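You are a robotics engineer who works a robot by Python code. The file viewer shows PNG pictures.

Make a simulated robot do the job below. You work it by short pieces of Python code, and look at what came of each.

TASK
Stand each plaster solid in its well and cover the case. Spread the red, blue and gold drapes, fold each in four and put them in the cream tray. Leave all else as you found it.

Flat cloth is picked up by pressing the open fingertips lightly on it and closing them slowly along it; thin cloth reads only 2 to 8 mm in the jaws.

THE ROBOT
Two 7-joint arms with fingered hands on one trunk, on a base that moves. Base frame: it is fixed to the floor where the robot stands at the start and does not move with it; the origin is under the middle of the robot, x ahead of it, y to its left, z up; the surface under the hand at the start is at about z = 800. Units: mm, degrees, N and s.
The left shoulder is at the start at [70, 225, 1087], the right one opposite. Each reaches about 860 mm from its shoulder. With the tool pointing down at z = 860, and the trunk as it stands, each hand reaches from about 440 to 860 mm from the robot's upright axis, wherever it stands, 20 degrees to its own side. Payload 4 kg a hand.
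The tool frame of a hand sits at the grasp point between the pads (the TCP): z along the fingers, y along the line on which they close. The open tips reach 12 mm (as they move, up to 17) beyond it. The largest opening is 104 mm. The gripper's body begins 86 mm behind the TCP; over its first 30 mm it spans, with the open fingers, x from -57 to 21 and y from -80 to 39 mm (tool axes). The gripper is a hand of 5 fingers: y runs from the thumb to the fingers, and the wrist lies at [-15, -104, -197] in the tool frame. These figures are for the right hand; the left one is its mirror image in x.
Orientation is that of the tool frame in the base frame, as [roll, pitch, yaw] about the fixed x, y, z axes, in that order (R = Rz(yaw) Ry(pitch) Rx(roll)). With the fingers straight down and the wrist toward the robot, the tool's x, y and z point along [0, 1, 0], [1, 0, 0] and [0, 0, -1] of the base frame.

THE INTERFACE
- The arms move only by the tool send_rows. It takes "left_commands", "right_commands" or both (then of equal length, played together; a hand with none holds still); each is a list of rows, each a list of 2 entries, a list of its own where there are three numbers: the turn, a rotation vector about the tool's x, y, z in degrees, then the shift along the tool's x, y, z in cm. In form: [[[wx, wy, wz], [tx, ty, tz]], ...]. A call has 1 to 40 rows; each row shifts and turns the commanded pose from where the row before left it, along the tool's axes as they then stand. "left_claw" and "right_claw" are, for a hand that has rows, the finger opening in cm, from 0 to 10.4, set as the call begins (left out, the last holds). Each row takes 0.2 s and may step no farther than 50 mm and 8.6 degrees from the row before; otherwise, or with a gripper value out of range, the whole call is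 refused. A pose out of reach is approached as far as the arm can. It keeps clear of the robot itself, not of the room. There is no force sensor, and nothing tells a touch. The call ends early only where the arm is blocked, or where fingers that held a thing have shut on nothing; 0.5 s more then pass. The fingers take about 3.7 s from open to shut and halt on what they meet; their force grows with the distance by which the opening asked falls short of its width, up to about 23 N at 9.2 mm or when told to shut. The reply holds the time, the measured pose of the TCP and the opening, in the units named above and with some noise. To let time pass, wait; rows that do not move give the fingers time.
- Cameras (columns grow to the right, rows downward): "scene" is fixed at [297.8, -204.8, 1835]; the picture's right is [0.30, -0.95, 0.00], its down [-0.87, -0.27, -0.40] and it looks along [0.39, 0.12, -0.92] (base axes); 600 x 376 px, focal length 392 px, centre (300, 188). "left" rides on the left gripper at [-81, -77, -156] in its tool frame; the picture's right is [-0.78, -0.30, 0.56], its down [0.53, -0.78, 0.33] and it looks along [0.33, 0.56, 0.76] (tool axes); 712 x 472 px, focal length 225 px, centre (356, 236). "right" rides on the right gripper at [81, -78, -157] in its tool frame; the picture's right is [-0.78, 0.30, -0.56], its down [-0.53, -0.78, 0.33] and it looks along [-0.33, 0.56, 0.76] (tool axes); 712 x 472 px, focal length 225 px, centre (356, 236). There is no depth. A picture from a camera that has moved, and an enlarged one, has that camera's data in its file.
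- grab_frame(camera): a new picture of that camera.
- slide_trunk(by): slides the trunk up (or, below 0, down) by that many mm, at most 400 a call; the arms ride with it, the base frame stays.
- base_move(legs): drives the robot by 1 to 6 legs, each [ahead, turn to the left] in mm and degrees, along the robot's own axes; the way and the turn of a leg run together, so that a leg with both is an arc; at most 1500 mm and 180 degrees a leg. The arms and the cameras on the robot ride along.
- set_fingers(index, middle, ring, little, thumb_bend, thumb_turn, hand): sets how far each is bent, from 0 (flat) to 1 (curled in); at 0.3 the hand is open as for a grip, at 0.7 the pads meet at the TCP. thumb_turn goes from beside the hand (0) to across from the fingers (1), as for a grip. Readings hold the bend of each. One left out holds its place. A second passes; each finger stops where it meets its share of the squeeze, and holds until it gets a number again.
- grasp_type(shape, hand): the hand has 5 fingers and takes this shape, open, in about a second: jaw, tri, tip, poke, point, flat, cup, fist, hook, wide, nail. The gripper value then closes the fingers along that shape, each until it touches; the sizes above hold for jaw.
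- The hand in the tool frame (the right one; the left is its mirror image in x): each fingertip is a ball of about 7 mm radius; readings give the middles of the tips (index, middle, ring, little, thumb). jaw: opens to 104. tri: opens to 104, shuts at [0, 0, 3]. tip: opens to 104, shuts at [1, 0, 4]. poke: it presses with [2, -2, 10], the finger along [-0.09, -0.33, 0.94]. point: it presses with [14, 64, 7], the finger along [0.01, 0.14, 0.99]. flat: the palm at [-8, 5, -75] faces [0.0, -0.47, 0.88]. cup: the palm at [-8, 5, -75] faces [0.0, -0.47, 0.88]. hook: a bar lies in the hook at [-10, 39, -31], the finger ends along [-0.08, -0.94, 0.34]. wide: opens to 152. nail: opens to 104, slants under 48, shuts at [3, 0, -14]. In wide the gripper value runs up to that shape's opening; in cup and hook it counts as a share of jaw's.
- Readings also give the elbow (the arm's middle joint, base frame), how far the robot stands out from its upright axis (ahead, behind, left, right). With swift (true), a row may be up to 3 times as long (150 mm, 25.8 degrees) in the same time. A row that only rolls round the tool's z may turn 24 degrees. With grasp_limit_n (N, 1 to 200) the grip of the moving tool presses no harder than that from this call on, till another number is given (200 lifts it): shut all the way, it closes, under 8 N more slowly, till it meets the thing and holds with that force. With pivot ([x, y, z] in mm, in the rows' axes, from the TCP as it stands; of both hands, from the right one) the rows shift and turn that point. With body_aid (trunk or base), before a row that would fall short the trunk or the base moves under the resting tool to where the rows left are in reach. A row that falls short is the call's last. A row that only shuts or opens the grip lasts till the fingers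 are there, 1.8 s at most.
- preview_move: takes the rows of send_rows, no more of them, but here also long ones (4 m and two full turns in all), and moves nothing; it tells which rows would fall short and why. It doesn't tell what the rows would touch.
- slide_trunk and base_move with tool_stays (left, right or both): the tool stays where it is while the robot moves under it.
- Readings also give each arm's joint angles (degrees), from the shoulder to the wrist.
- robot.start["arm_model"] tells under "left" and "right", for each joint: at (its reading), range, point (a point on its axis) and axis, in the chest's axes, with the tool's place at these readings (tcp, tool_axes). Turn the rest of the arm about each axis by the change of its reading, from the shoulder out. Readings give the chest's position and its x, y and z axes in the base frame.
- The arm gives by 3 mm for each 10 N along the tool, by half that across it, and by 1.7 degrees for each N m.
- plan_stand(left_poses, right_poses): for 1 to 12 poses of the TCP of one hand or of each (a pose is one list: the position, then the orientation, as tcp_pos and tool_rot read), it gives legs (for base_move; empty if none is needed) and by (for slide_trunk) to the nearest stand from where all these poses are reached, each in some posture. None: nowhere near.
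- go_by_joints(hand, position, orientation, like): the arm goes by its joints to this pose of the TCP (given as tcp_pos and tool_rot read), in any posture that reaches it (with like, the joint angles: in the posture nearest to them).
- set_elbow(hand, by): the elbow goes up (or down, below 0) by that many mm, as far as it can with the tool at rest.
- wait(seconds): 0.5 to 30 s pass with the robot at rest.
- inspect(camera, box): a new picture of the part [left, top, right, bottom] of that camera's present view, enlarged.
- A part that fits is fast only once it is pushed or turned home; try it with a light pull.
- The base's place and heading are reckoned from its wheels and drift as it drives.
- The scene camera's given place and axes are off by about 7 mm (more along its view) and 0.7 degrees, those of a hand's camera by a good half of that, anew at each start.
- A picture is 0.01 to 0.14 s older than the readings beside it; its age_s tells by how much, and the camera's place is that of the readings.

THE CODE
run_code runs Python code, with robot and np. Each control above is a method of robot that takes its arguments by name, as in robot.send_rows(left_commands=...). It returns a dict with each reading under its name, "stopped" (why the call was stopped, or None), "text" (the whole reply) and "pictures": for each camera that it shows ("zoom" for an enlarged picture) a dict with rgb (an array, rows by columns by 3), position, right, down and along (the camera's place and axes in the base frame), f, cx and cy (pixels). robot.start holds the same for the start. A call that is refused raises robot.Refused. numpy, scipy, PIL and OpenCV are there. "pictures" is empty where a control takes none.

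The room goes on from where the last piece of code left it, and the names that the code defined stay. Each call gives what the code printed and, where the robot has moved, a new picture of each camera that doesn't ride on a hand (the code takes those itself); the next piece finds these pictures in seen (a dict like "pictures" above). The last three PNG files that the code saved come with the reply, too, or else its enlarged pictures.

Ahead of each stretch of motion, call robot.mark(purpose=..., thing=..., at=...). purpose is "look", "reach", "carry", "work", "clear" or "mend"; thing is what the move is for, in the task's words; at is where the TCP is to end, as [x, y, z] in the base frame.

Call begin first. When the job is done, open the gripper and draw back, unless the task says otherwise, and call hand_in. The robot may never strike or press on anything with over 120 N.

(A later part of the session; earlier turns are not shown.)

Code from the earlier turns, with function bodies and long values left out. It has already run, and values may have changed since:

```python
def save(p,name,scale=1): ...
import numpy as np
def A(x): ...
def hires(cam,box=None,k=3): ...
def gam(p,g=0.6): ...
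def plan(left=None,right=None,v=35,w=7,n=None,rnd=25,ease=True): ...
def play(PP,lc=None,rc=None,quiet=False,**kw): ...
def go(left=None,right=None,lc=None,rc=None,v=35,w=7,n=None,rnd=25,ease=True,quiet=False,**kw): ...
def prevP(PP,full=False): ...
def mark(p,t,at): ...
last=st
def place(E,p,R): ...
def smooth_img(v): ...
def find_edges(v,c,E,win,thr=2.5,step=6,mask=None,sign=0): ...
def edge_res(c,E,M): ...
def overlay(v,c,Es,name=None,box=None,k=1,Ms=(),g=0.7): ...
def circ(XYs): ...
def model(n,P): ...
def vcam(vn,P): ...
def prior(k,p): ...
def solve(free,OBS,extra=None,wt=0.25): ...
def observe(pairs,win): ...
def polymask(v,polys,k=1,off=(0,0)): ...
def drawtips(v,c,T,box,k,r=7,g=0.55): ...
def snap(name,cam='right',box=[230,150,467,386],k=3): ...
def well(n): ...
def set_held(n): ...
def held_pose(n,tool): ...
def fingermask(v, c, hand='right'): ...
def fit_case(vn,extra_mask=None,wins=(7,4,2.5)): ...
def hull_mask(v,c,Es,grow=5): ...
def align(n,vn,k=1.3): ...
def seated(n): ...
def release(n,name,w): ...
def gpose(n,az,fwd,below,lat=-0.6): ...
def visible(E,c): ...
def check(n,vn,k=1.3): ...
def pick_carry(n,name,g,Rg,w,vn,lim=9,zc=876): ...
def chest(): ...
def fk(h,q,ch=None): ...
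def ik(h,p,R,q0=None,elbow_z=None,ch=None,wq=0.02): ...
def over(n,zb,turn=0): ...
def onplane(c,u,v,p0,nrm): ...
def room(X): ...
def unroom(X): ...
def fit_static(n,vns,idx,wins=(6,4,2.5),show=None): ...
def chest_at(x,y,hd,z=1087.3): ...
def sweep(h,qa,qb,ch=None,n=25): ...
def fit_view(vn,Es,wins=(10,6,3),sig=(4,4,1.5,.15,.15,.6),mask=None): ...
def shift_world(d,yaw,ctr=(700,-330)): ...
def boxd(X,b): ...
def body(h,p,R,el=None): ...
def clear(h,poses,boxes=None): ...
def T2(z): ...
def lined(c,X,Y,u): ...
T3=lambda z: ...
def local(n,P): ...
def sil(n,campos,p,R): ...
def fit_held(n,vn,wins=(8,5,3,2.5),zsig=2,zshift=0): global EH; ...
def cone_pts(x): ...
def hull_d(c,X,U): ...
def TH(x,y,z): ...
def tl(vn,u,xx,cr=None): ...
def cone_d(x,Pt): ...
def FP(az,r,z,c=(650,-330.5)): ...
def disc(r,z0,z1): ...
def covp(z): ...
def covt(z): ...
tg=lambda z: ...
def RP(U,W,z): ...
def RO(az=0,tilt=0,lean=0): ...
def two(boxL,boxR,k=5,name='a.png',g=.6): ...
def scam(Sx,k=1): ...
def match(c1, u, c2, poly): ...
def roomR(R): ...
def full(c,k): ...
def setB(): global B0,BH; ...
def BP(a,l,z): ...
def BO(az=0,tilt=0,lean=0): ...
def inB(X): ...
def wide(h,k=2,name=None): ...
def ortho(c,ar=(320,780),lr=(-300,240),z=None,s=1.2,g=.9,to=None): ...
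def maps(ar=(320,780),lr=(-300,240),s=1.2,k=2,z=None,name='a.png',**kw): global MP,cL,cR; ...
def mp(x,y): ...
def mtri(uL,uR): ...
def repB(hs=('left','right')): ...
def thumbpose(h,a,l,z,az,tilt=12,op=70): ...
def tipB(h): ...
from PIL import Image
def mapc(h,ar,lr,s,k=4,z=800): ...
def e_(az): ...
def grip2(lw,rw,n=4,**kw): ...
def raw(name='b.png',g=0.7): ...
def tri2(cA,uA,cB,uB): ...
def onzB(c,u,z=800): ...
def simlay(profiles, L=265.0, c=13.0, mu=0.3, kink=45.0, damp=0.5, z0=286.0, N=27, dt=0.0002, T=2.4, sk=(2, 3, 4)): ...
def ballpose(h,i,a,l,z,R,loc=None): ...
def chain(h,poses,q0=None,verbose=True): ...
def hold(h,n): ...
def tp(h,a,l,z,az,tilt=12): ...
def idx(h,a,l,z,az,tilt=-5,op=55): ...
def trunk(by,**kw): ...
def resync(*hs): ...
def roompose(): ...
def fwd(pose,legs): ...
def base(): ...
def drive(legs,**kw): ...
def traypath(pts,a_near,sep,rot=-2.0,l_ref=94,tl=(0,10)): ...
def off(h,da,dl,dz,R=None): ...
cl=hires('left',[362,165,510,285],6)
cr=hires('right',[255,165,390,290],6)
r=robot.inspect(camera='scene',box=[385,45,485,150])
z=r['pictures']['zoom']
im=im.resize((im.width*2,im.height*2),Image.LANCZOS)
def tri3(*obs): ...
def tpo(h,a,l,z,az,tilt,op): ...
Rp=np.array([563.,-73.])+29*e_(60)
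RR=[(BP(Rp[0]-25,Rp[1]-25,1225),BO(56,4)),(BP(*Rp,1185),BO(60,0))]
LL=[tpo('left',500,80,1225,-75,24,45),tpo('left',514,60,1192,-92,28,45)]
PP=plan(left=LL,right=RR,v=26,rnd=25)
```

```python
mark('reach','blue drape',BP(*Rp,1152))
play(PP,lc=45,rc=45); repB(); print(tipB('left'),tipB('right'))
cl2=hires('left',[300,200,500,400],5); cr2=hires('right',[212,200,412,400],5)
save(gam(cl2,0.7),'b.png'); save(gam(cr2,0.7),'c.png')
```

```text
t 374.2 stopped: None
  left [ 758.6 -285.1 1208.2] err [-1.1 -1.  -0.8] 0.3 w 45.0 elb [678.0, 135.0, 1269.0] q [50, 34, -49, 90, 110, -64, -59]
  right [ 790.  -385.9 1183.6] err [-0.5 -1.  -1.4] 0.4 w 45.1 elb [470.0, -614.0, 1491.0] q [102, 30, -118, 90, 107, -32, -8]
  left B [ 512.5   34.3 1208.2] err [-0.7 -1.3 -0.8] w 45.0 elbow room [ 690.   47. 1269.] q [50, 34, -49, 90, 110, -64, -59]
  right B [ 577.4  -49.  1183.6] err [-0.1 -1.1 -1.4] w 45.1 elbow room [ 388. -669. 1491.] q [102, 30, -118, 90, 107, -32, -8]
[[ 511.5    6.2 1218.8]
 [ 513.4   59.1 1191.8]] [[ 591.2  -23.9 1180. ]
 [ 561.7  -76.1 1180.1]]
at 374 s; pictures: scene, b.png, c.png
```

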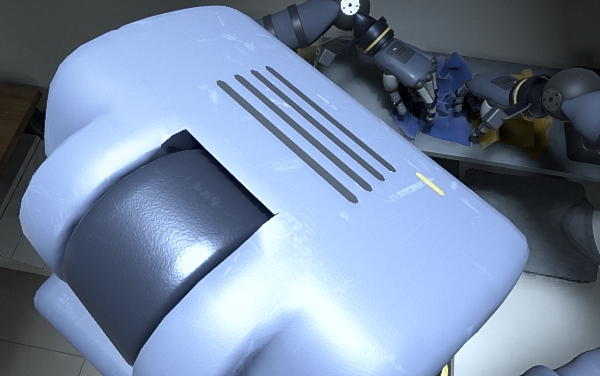

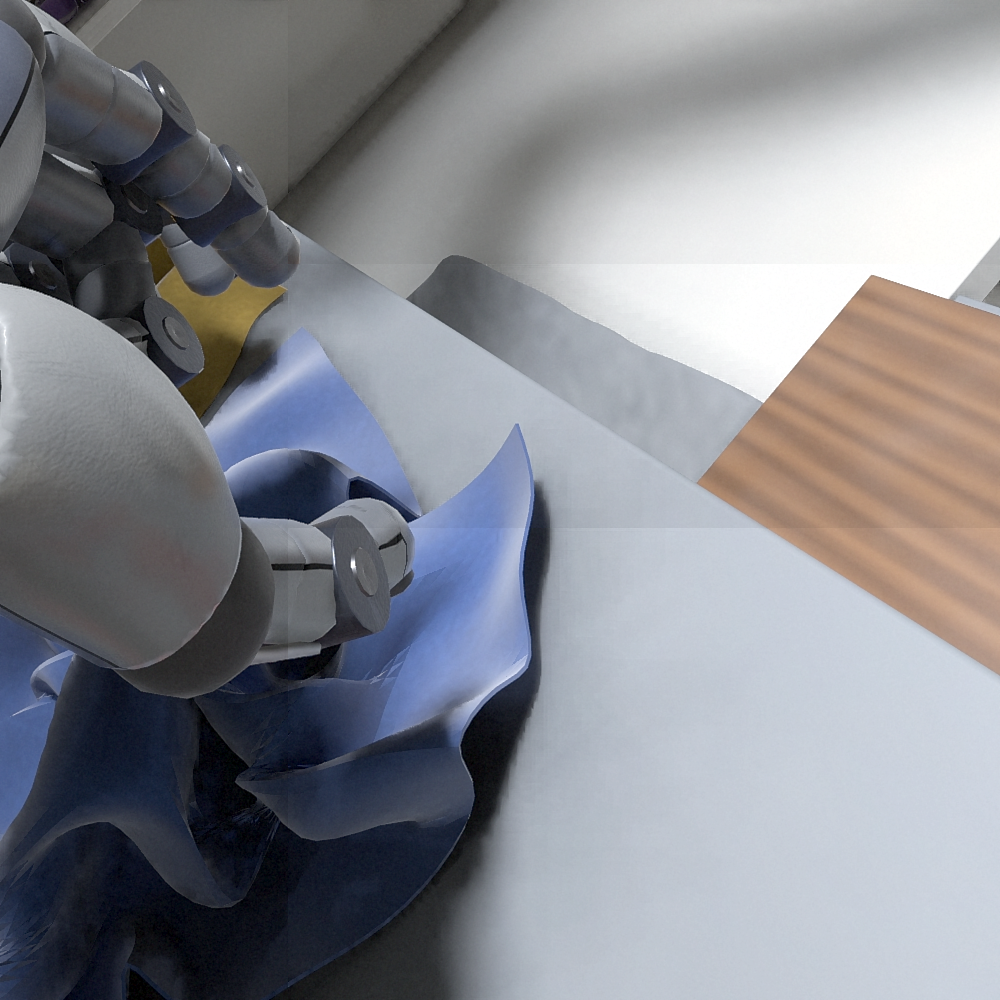

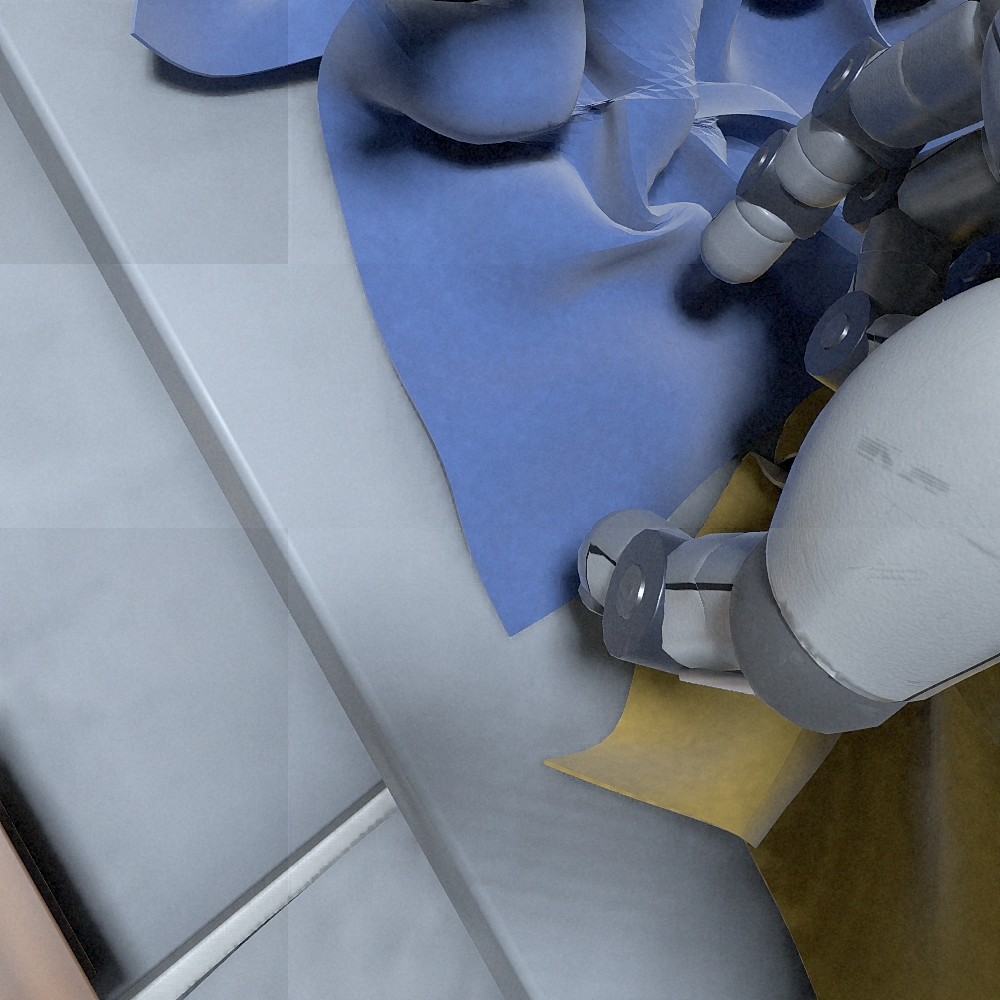

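```python
print('tip',tri3((cl2,(518,425)),(cr2,(135,36))),tri3((cl2,(518,425)),(cr2,(135,36)),(cl,(717,478))))
print('FR',tri3((cl2,(303,329)),(cr2,(510,636))),onzB(cr2,(510,636),1141),onzB(cl2,(303,329),1141))
print('gold FL',tri3((cl2,(287,290)),(cr2,(545,763))))
for u in ((215,76),(320,57)): print('front edge',[onzB(cr2,u,z) for z in (1145,1155)])
for u in ((410,522),(470,490),(524,560),(528,665),(462,745)): print(u,[onzB(cl2,u,z) for z in (1145,1155,1165)])
print(inB(cl2['position']),inB(cr2['position']))
maps(ar=(450,620),lr=(-110,130),s=3,k=4,z=1148)
```

```text
tip (array([ 493.4,   15.9, 1158.4]), [1.2, 1.2]) (array([ 494.2,   17. , 1159. ]), [0.4, 2.6, 2.7])
FR (array([ 557.6,  -84.8, 1139.3]), [0.1, 0.1]) [ 557.   -84.7 1141. ] [ 556.3  -82.1 1141. ]
gold FL (array([ 561.7, -106.3, 1140.8]), [0.2, 0.2])
front edge [array([ 506.8,   16.4, 1145. ]), array([ 504.9,   11.7, 1155. ])]
front edge [array([ 525.3,   22.8, 1145. ]), array([ 522.5,   17.8, 1155. ])]
(410, 522) [array([ 529.2,   10.3, 1145. ]), array([ 523.6,   20.6, 1155. ]), array([ 518.1,   30.9, 1165. ])]
(470, 490) [array([ 513.8,   10.8, 1145. ]), array([ 509.2,   21.1, 1155. ]), array([ 504.6,   31.3, 1165. ])]
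(524, 560) [array([ 506.2,   33.4, 1145. ]), array([ 502. ,   42.3, 1155. ]), array([ 497.9,   51.2, 1165. ])]
(528, 665) [array([ 510.5,   53.9, 1145. ]), array([ 506.1,   61.5, 1155. ]), array([ 501.7,   69.2, 1165. ])]
(462, 745) [array([ 526.1,   62.1, 1145. ]), array([ 520.8,   69.2, 1155. ]), array([ 515.4,   76.4, 1165. ])]
[ 438.2  178.7 1308.5] [ 469.1  -76.5 1341.6]
at 374 s; pictures: a.png
```

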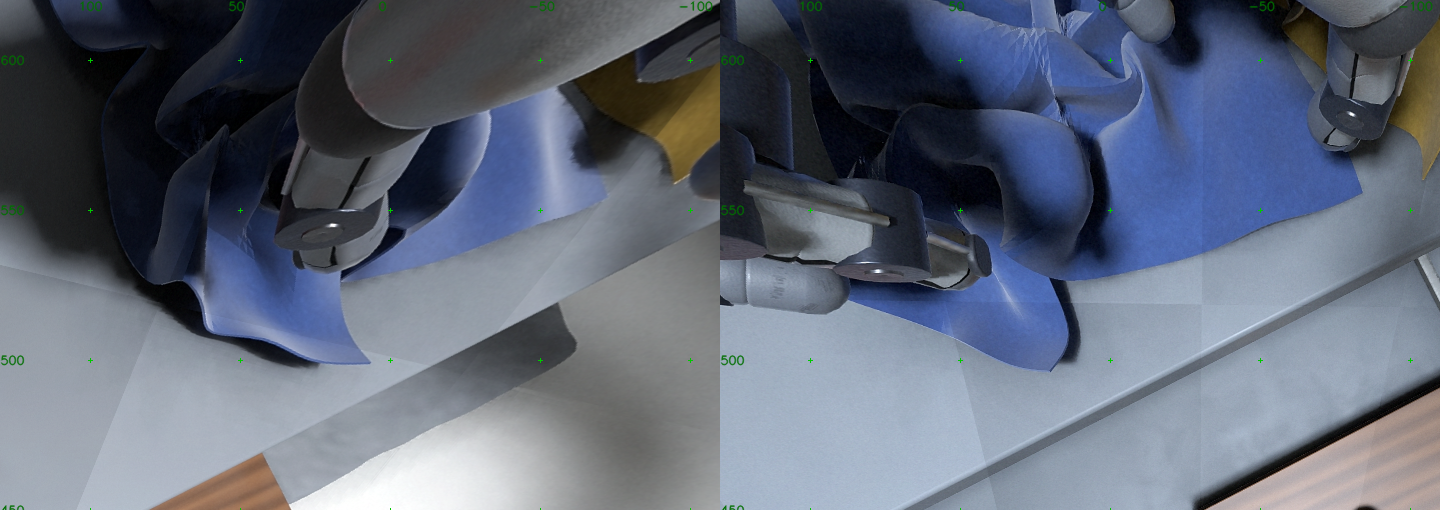

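```python
tip=np.array([494,16.5]); d=e_(42)
Lp=tip+9*d   # opening 32: index 13.5 outside, thumb 31.5 inside
LL=[(BP(Lp[0]+2,Lp[1]+4,1205),BO(-120,12)),(BP(*Lp,1185),BO(-138,2)),(BP(*Lp,1154),BO(-138,2))]
clear('left',LL); chain('left',LL)
RR=[(BP(*Rp,1175),BO(58,0)),(BP(*Rp,1152.5),BO(58,0))]
PP=plan(left=LL,right=RR,v=14,rnd=10); prevP(PP)
```

```text
clearance left {'shelf': (47, 2), 'tray': (43, 0), 'shelf2': (579, 0), 'cover': (274, 2)}
   left [ 503.   27. 1205.] err 0.0 [ 65.  22. -58.  75. 109. -89. -72.] elbow [ 351.  336. 1315.]
   left [ 501.   23. 1185.] err 0.0 [ 70.  15. -65.  69. 104. -98. -85.] elbow [ 370.  297. 1333.]
   left [ 501.   23. 1154.] err 0.0 [ 67.  15. -66.  68. 102. -97. -87.] elbow [ 366.  295. 1320.]
preview 12 rows: every row is in reach
at 374 s; pictures: scene
```

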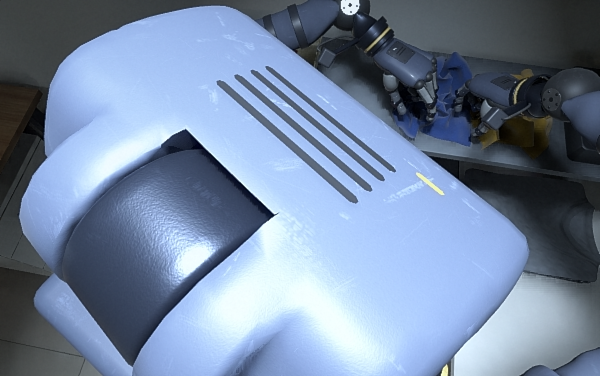

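```python
play(PP,lc=32); repB(); print(tipB('left'),tipB('right'))
two([290,210,470,390],[242,210,422,390],k=4,name='b.png')
cr2=hires('right',[120,130,300,290],5); save(gam(cr2,0.7),'c.png')
```

```text
t 376.8 stopped: None
  left [ 742.8 -293.9 1153.4] err [-0.6 -1.9 -0.6] 0.1 w 29.2 elb [713.0, 9.0, 1319.0] q [67, 15, -66, 68, 102, -96, -87]
  right [ 790.1 -385.7 1152.3] err [-0.4 -0.8 -0.2] 0.3 w 45.4 elb [476.0, -610.0, 1478.0] q [100, 29, -120, 90, 103, -28, -4]
  left B [ 500.8   20.5 1153.4] err [ 0.1 -2.  -0.6] w 29.2 elbow room [ 708.  -82. 1319.] q [67, 15, -66, 68, 102, -96, -87]
  right B [ 577.4  -48.8 1152.3] err [-0.1 -0.9 -0.2] w 45.4 elbow room [ 394. -666. 1478.] q [100, 29, -120, 90, 103, -28, -4]
[[ 482.5    5.1 1150.1]
 [ 519.3   36.1 1149.4]] [[ 592.   -24.2 1148.7]
 [ 560.9  -75.4 1148.8]]
at 377 s; pictures: scene, b.png, c.png
```

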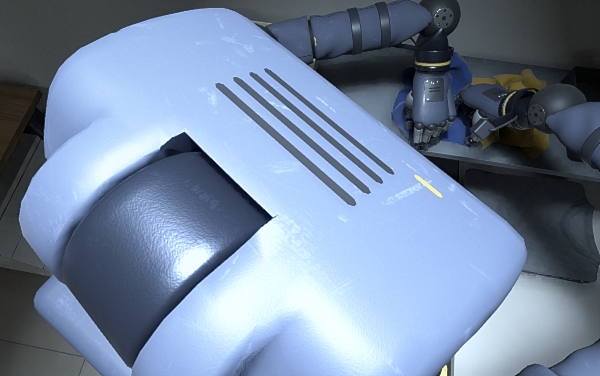

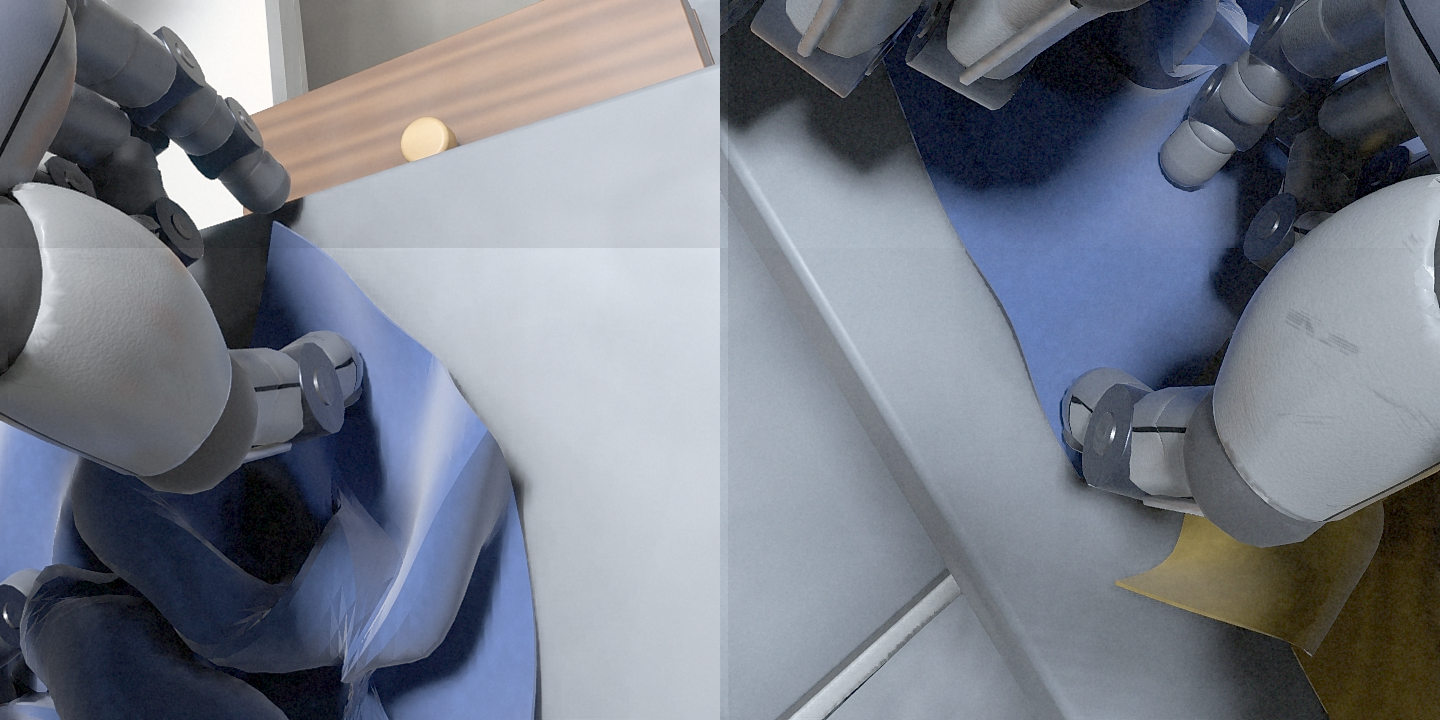

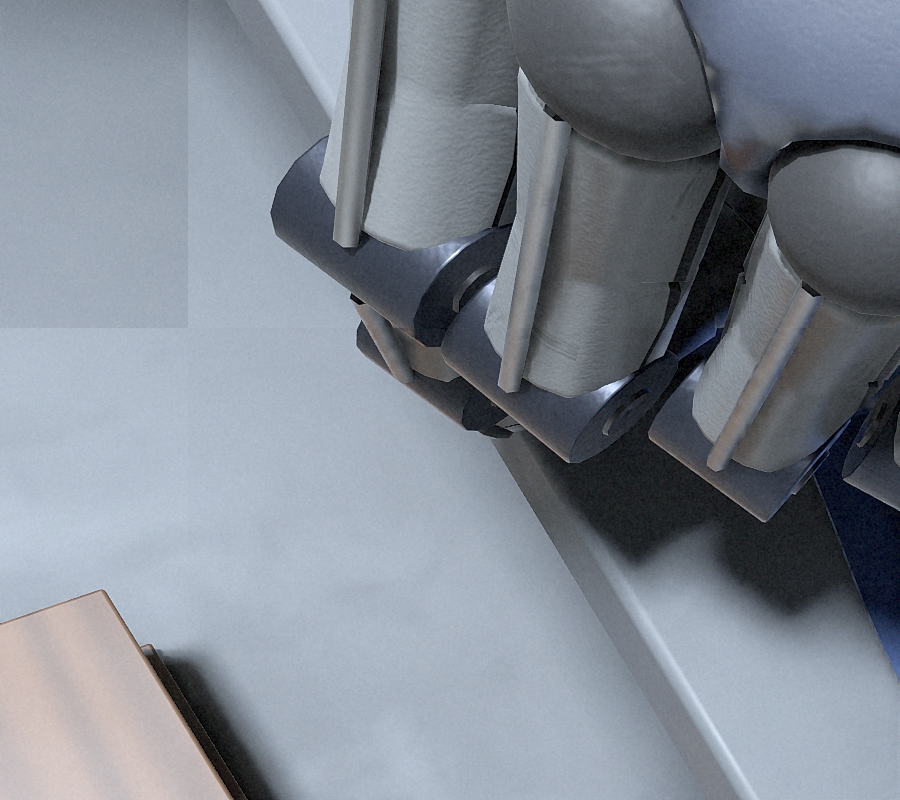

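```python
Lp2=Lp+7*d
mark('work','blue drape',BP(*Rp,1151.5))
go(left=[(BP(*Lp2,1151.0),BO(-138,-1.5))],right=[(BP(*Rp,1151.5),BO(58,0))],n=3)
repB(); print(tipB('left'),tipB('right'))
grip2(0,0,3,grasp_limit_n=14)
repB(); print(tipB('left'),tipB('right'))
two([290,210,470,390],[242,210,422,390],k=4,name='b.png')
```

```text
t 377.9 stopped: None
  left [ 746.9 -291.5 1152.5] err [-3.  -2.1  1.5] 0.6 w 34.2 elb [714.0, 10.0, 1322.0] q [68, 15, -67, 69, 100, -96, -87]
  right [ 789.5 -385.3 1152.8] err [-1.  -0.4  1.3] 0.2 w 43.9 elb [476.0, -610.0, 1478.0] q [100, 29, -120, 89, 103, -28, -4]
  left B [ 503.8   24.2 1152.5] err [-2.1 -3.   1.5] w 34.2 elbow room [ 709.  -81. 1322.] q [68, 15, -67, 69, 100, -96, -87]
  right B [ 576.7  -48.6 1152.8] err [-0.8 -0.7  1.3] w 43.9 elbow room [ 394. -666. 1478.] q [100, 29, -120, 89, 103, -28, -4]
[[ 485.     7.7 1148.6]
 [ 522.5   39.9 1149.7]] [[ 591.3  -24.  1149.2]
 [ 560.9  -74.1 1150.4]]
stopped None
  left B [ 504.8   25.3 1152.7] err [-1.1 -1.9  1.7] w 0.0 elbow room [ 710.  -80. 1323.] q [68, 15, -67, 69, 100, -96, -87]
  right B [ 576.7  -48.8 1153.2] err [-0.8 -0.9  1.7] w 0.0 elbow room [ 394. -666. 1478.] q [100, 29, -120, 90, 103, -28, -4]
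[[ 501.    25.4 1148.5]
 [ 508.9   31.3 1147.8]] [[ 576.   -44.3 1148.5]
 [ 571.6  -57.5 1149.4]]
at 382 s; pictures: scene, b.png
```

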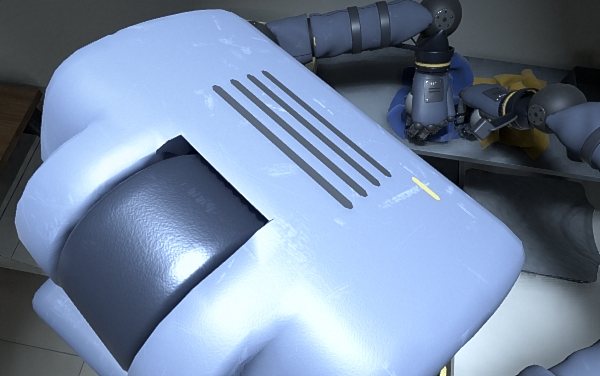

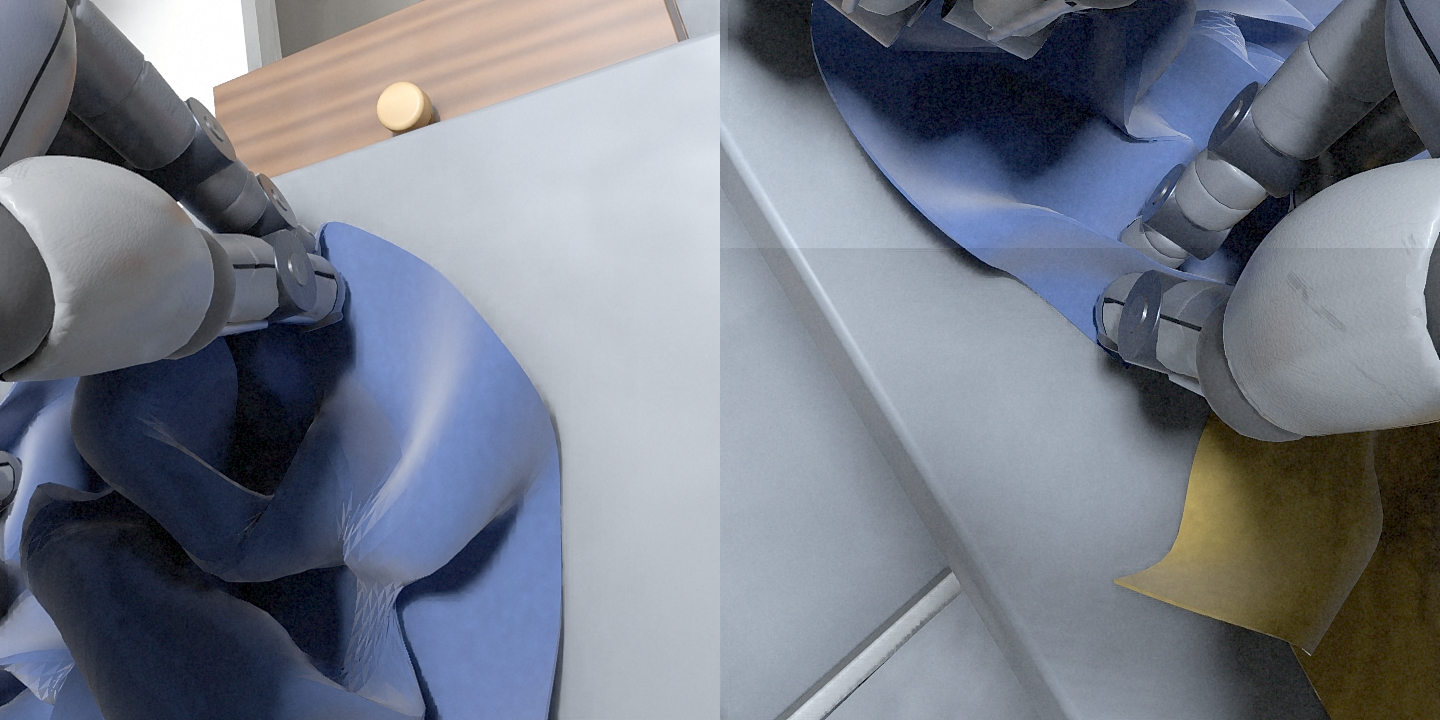

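```python
mark('carry','blue drape',BP(540,-100,1400))
go(left=[(BP(502,34,1195),BO(-136,0))],right=[(BP(572,-54,1195),BO(56,0))],v=11)
repB(); print(tipB('left'),tipB('right'))
two([260,180,500,420],[212,180,452,420],k=3,name='b.png')
```

```text
t 383.5 stopped: None
  left [ 747.8 -283.3 1193.9] err [-0.9 -1.6 -1.1] 0.1 w 0.0 elb [721.0, 22.0, 1340.0] q [71, 18, -65, 72, 104, -98, -82]
  right [ 783.  -389.3 1194.5] err [-0.2 -0.6 -0.5] 0.5 w 0.0 elb [462.0, -616.0, 1508.0] q [106, 31, -121, 94, 103, -30, 0]
  left B [ 501.8   32.2 1193.9] err [-0.2 -1.8 -1.1] w 0.0 elbow room [ 718.  -70. 1340.] q [71, 18, -65, 72, 104, -98, -82]
  right B [ 572.   -54.6 1194.5] err [-0.  -0.6 -0.5] w 0.0 elbow room [ 379. -670. 1508.] q [106, 31, -121, 94, 103, -30, 0]
[[ 497.9   32.1 1189.8]
 [ 505.6   38.2 1188.8]] [[ 572.8  -49.6 1191.2]
 [ 566.7  -63.1 1190.6]]
at 383 s; pictures: scene, b.png
```

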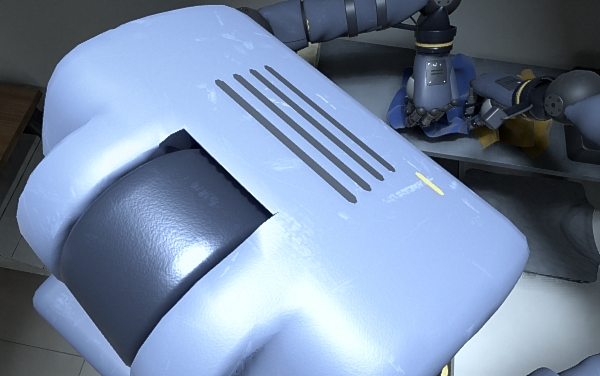

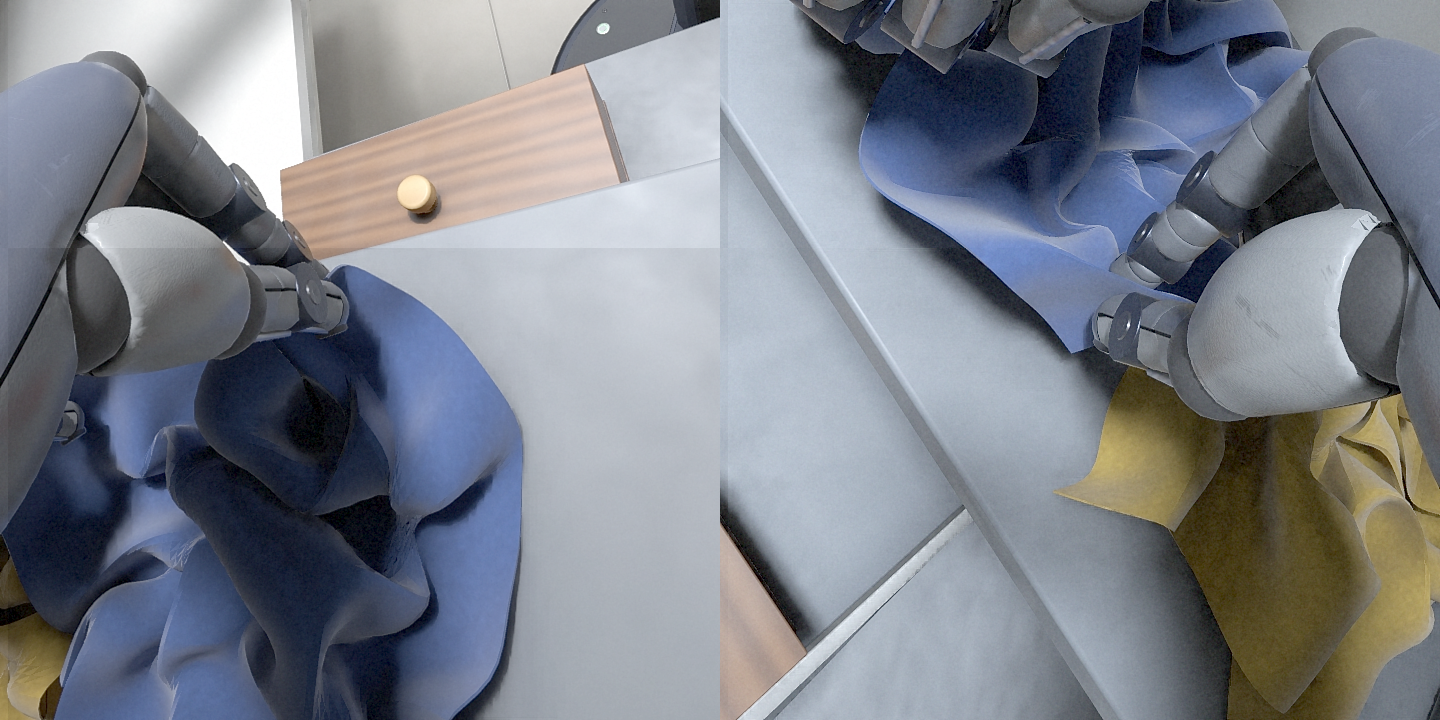

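```python
LL=[(BP(495,75,1255),BO(-125,4)),(BP(485,125,1330),BO(-105,10))]
RR=[(BP(545,-62,1255),BO(48,4)),(BP(500,-72,1330),BO(32,12))]
PP=plan(left=LL,right=RR,v=16,rnd=30); prevP(PP); play(PP); repB(); raw()
```

```text
preview 13 rows: every row is in reach
t 386.6 stopped: None
  left [ 764.3 -192.3 1328.7] err [-0.5 -1.8 -1.3] 0.4 w 0.0 elb [715.0, 150.0, 1369.0] q [72, 40, -51, 91, 116, -90, -52]
  right [ 709.3 -381.7 1329.1] err [-0.2 -1.5 -0.9] 0.2 w 0.0 elb [369.0, -649.0, 1574.0] q [125, 45, -118, 125, 64, -43, 65]
  left B [ 485.2  123.2 1328.7] err [ 0.2 -1.8 -1.3] w 0.0 elbow room [ 728.   57. 1369.] q [72, 40, -51, 91, 116, -90, -52]
  right B [ 500.3  -73.5 1329.1] err [ 0.3 -1.5 -0.9] w 0.0 elbow room [ 283. -691. 1574.] q [125, 45, -118, 125, 64, -43, 65]
at 387 s; pictures: scene, b.png
```

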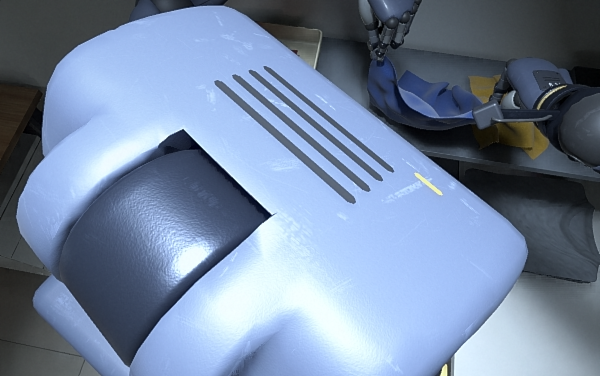

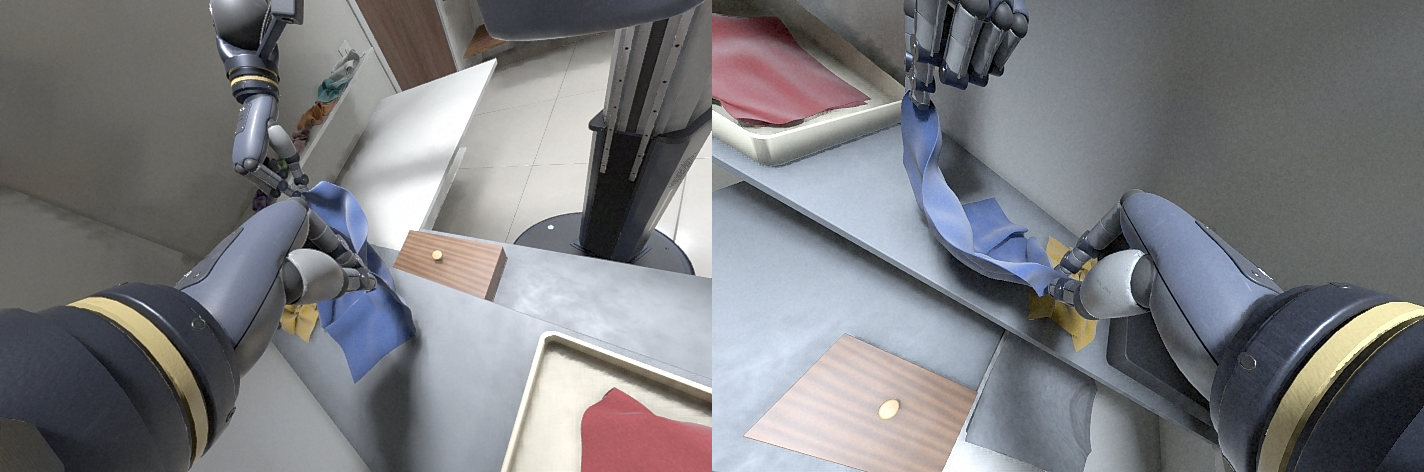

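```python
cr=hires('right',[170,70,400,320],4); save(gam(cr,0.7),'b.png')
cl=hires('left',[280,160,440,400],4); save(gam(cl,0.7),'c.png')
r=robot.inspect(camera='scene',box=[350,40,510,140]); cs=r['pictures']['zoom']
im=Image.fromarray((255*(cs['rgb']/255.)**0.7).astype(np.uint8)); im=im.resize((im.width*2,im.height*2),Image.LANCZOS); im.save('a.png')
```

```text
at 387 s; pictures: b.png, c.png, a.png
```

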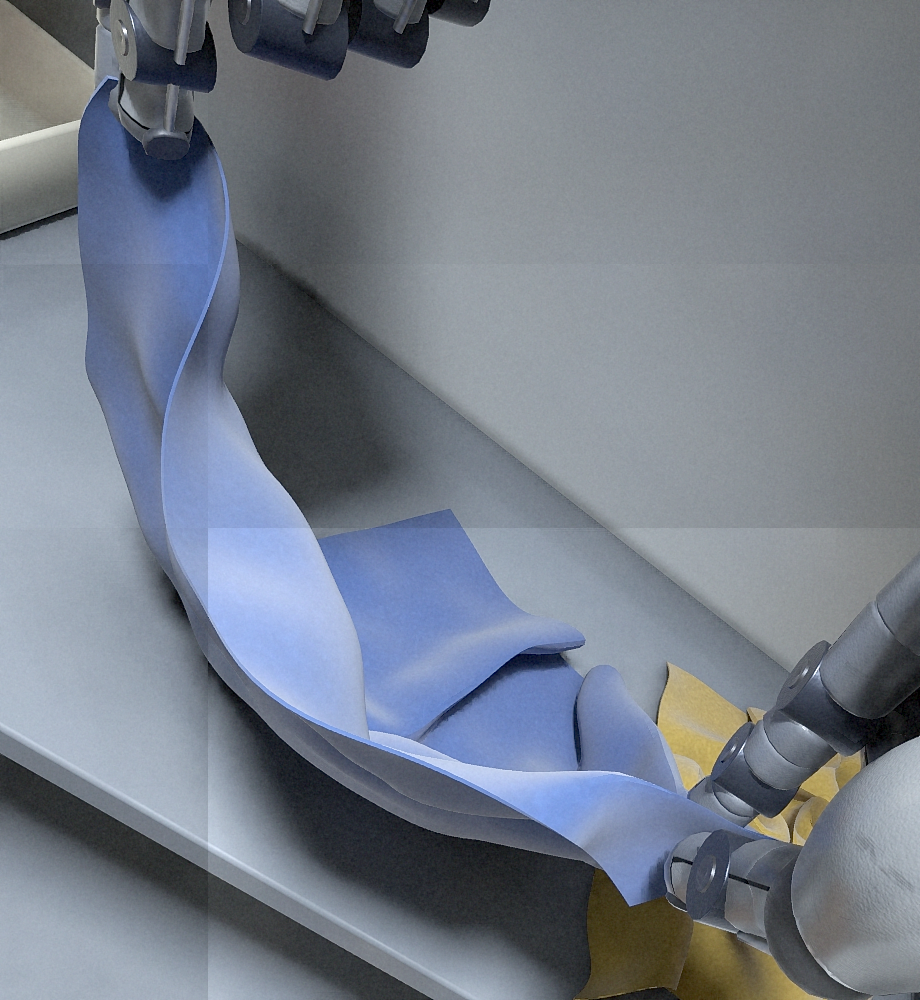

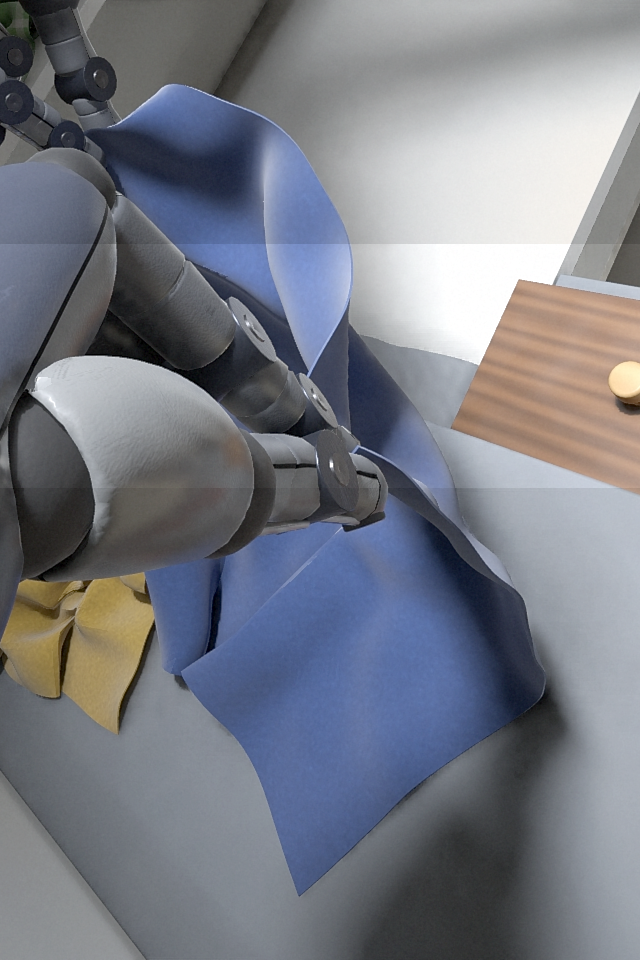

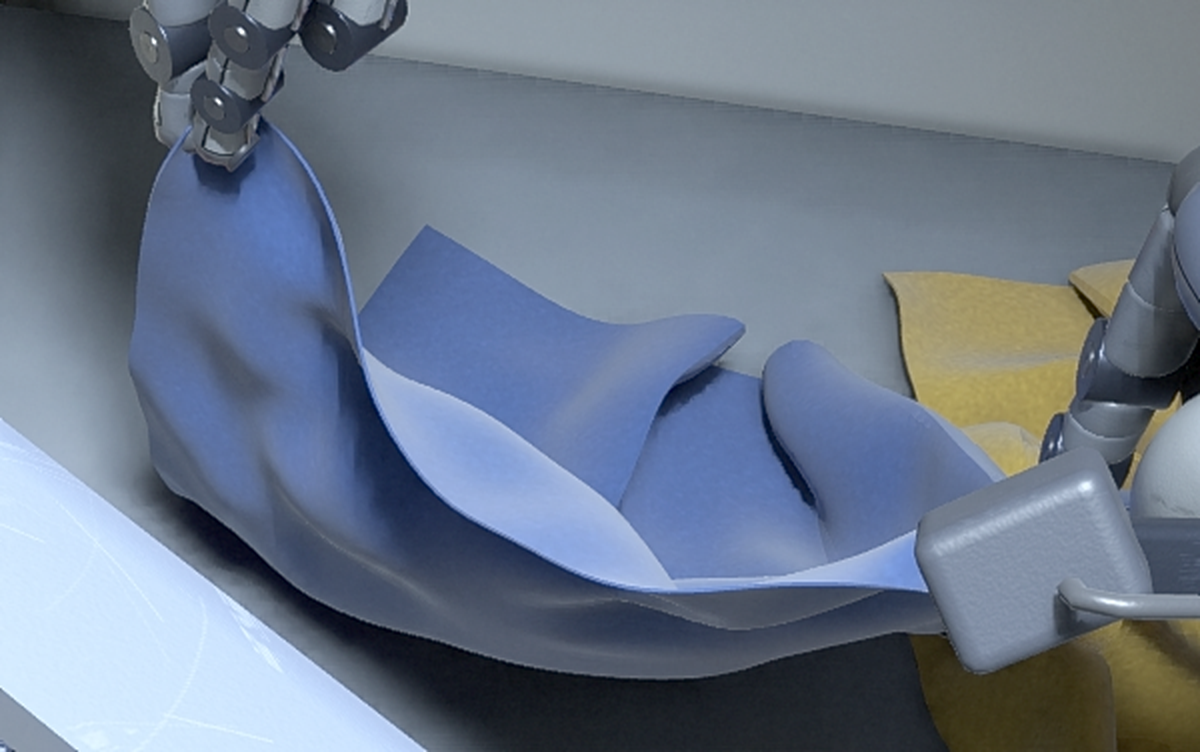

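```python
PP=plan(left=[(BP(490,150,1385),BO(-108,12))],right=[(BP(490,-95,1385),BO(22,16))],v=12); prevP(PP); play(PP); repB(); raw()
```

```text
preview 8 rows: every row is in reach
t 388.7 stopped: None
  left [ 777.6 -170.7 1384.1] err [-0.6 -1.8 -0.9] 0.4 w 0.0 elb [721.0, 144.0, 1394.0] q [78, 39, -48, 84, 121, -98, -53]
  right [ 691.  -398.9 1384.1] err [-1.  -0.7 -0.9] 0.2 w 0.0 elb [336.0, -651.0, 1593.0] q [133, 48, -116, 130, 66, -53, 74]
  left B [ 490.   148.1 1384.1] err [ 0.  -1.9 -0.9] w 0.0 elbow room [ 733.   51. 1394.] q [78, 39, -48, 84, 121, -98, -53]
  right B [ 489.3  -96.  1384.1] err [-0.7 -1.  -0.9] w 0.0 elbow room [ 250. -689. 1593.] q [133, 48, -116, 130, 66, -53, 74]
at 389 s; pictures: scene, b.png
```

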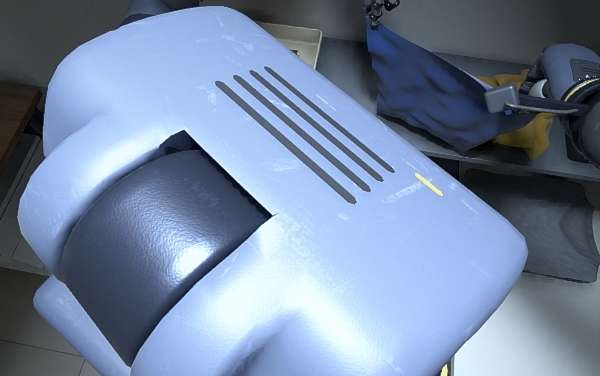

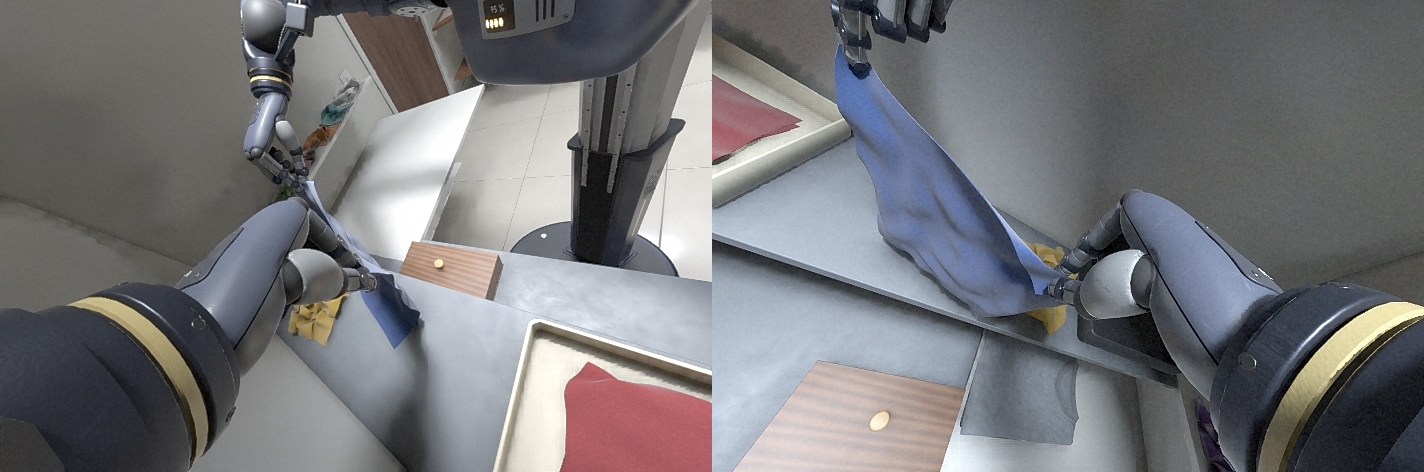

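```python
from scipy.optimize import least_squares
def solve2(goal,x0,fix=None):
    P0=roompose()
    def f(x):
        U,W,h=P0
        for d,t in ((x[0],x[1]),(x[2],x[3])):
            c=d*np.sinc(t/360); m=np.radians(h+t/2); U+=c*np.cos(m); W+=c*np.sin(m); h+=t
        return [U-goal[0],W-goal[1],(h-goal[2])*5,0.05*(x[1]-x0[1])]
    x=least_squares(f,x0).x; return [[round(x[0],1),round(x[1],1)],[round(x[2],1),round(x[3],1)]]
legs=solve2((50,-240,-89),[-250,-30,200,-30]); print(legs,fwd(roompose(),legs[:1]),fwd(roompose(),legs))
```

```text
[[np.float64(-415.4), np.float64(-30.0)], [np.float64(369.1), np.float64(-31.1)]] [-54.  109.4 -57.8] [  50.2 -240.   -89. ]
at 389 s; pictures: none, as the robot has not moved
```

```python
legs=[[-195,0],[65,-60],[100,0]]; print(fwd(roompose(),legs))
mark('carry','blue drape',RP(130,-730,1385))
drive(legs); repB(); raw()
```

```text
[ 111.5 -231.3  -87.8]
base room [ 107.9 -228.8    0. ] -88.9
drive None [ 107.9 -228.8  -88.9]
  left B [ 504.7  145.2 1380. ] err [ 0.  0. -1.] w 0.0 elbow room [ 535. -554. 1393.] q [77, 39, -48, 84, 121, -98, -54]
  right B [ 502.7  -99.3 1379.8] err [ 0.  0. -1.] w 0.0 elbow room [-346. -486. 1592.] q [133, 48, -116, 130, 66, -53, 74]
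at 394 s; pictures: scene, b.png
```

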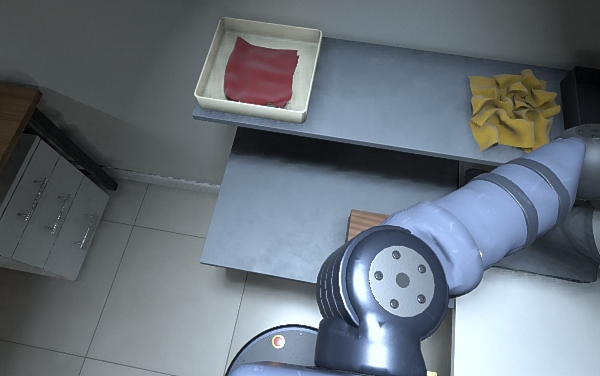

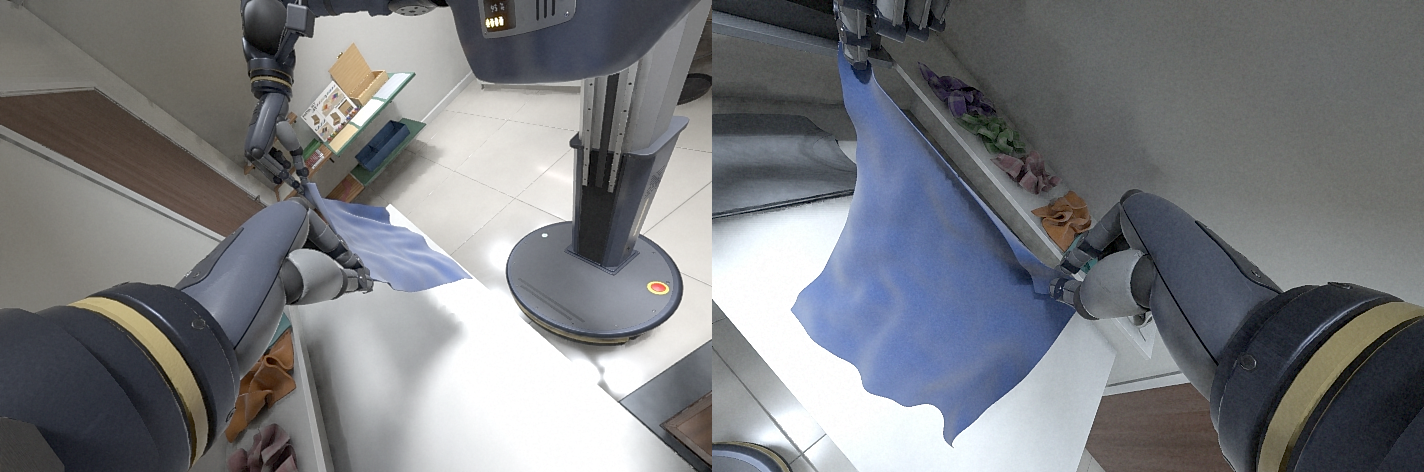

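```python
trunk(-195); resync(); repB(); raw(); maps(ar=(300,900),lr=(-400,300),s=0.9,z=799)
print(last['chest position'],inB(np.array(last['chest position'])),last['chest axes'])
```

```text
trunk -195.0 None [-738.0, 202.0]
  left B [ 494.5  145.4 1189.4] err [ 0.  0. -1.] w 0.0 elbow room [ 535. -553. 1198.] q [77, 39, -47, 85, 121, -98, -53]
  right B [ 493.3  -98.5 1189.2] err [ 0.  0. -1.] w 0.0 elbow room [-345. -485. 1398.] q [133, 48, -116, 130, 66, -53, 74]
[135.9, -213.2, 1243.1] [   0.    -0.4 1243.1] [[0.1472, -0.9891, 0.0002], [0.9891, 0.1472, 0.0], [0.0, 0.0002, 1.0]]
at 400 s; pictures: scene, b.png, a.png
```

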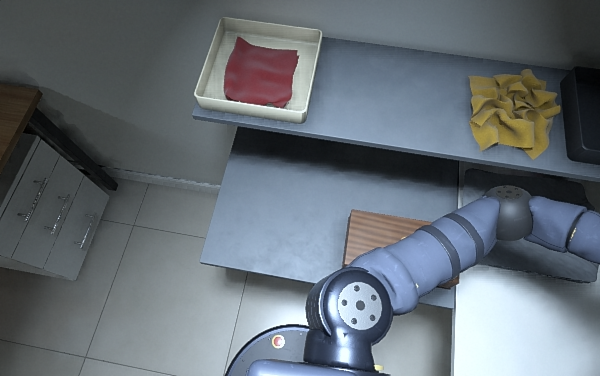

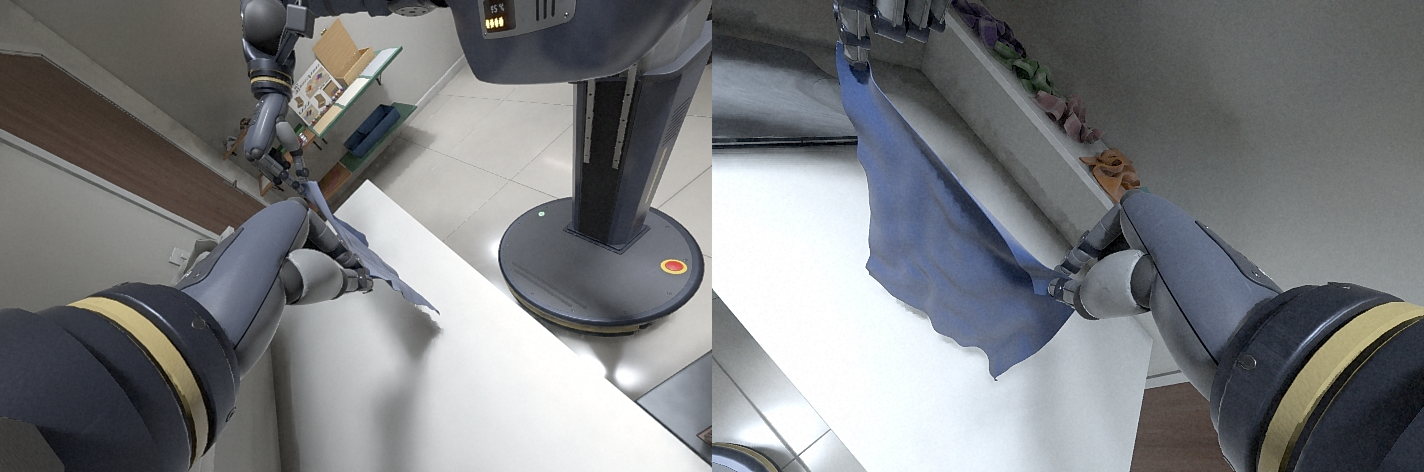

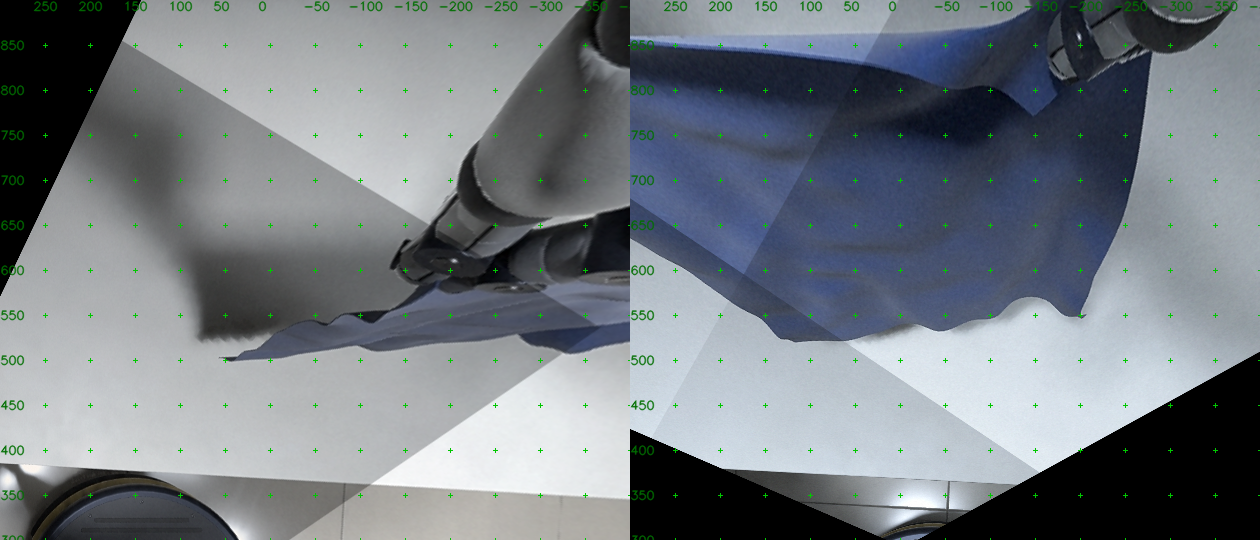

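```python
cl=hires('left',[290,170,460,340],5); cr=hires('right',[120,200,400,400],4)
save(gam(cl,0.7),'b.png'); save(gam(cr,0.7),'c.png'); print(inB(cl['position']),inB(cr['position']))
```

```text
[ 453.5  273.9 1324.7] [ 354.4  -67.  1318.6]
at 400 s; pictures: b.png, c.png
```

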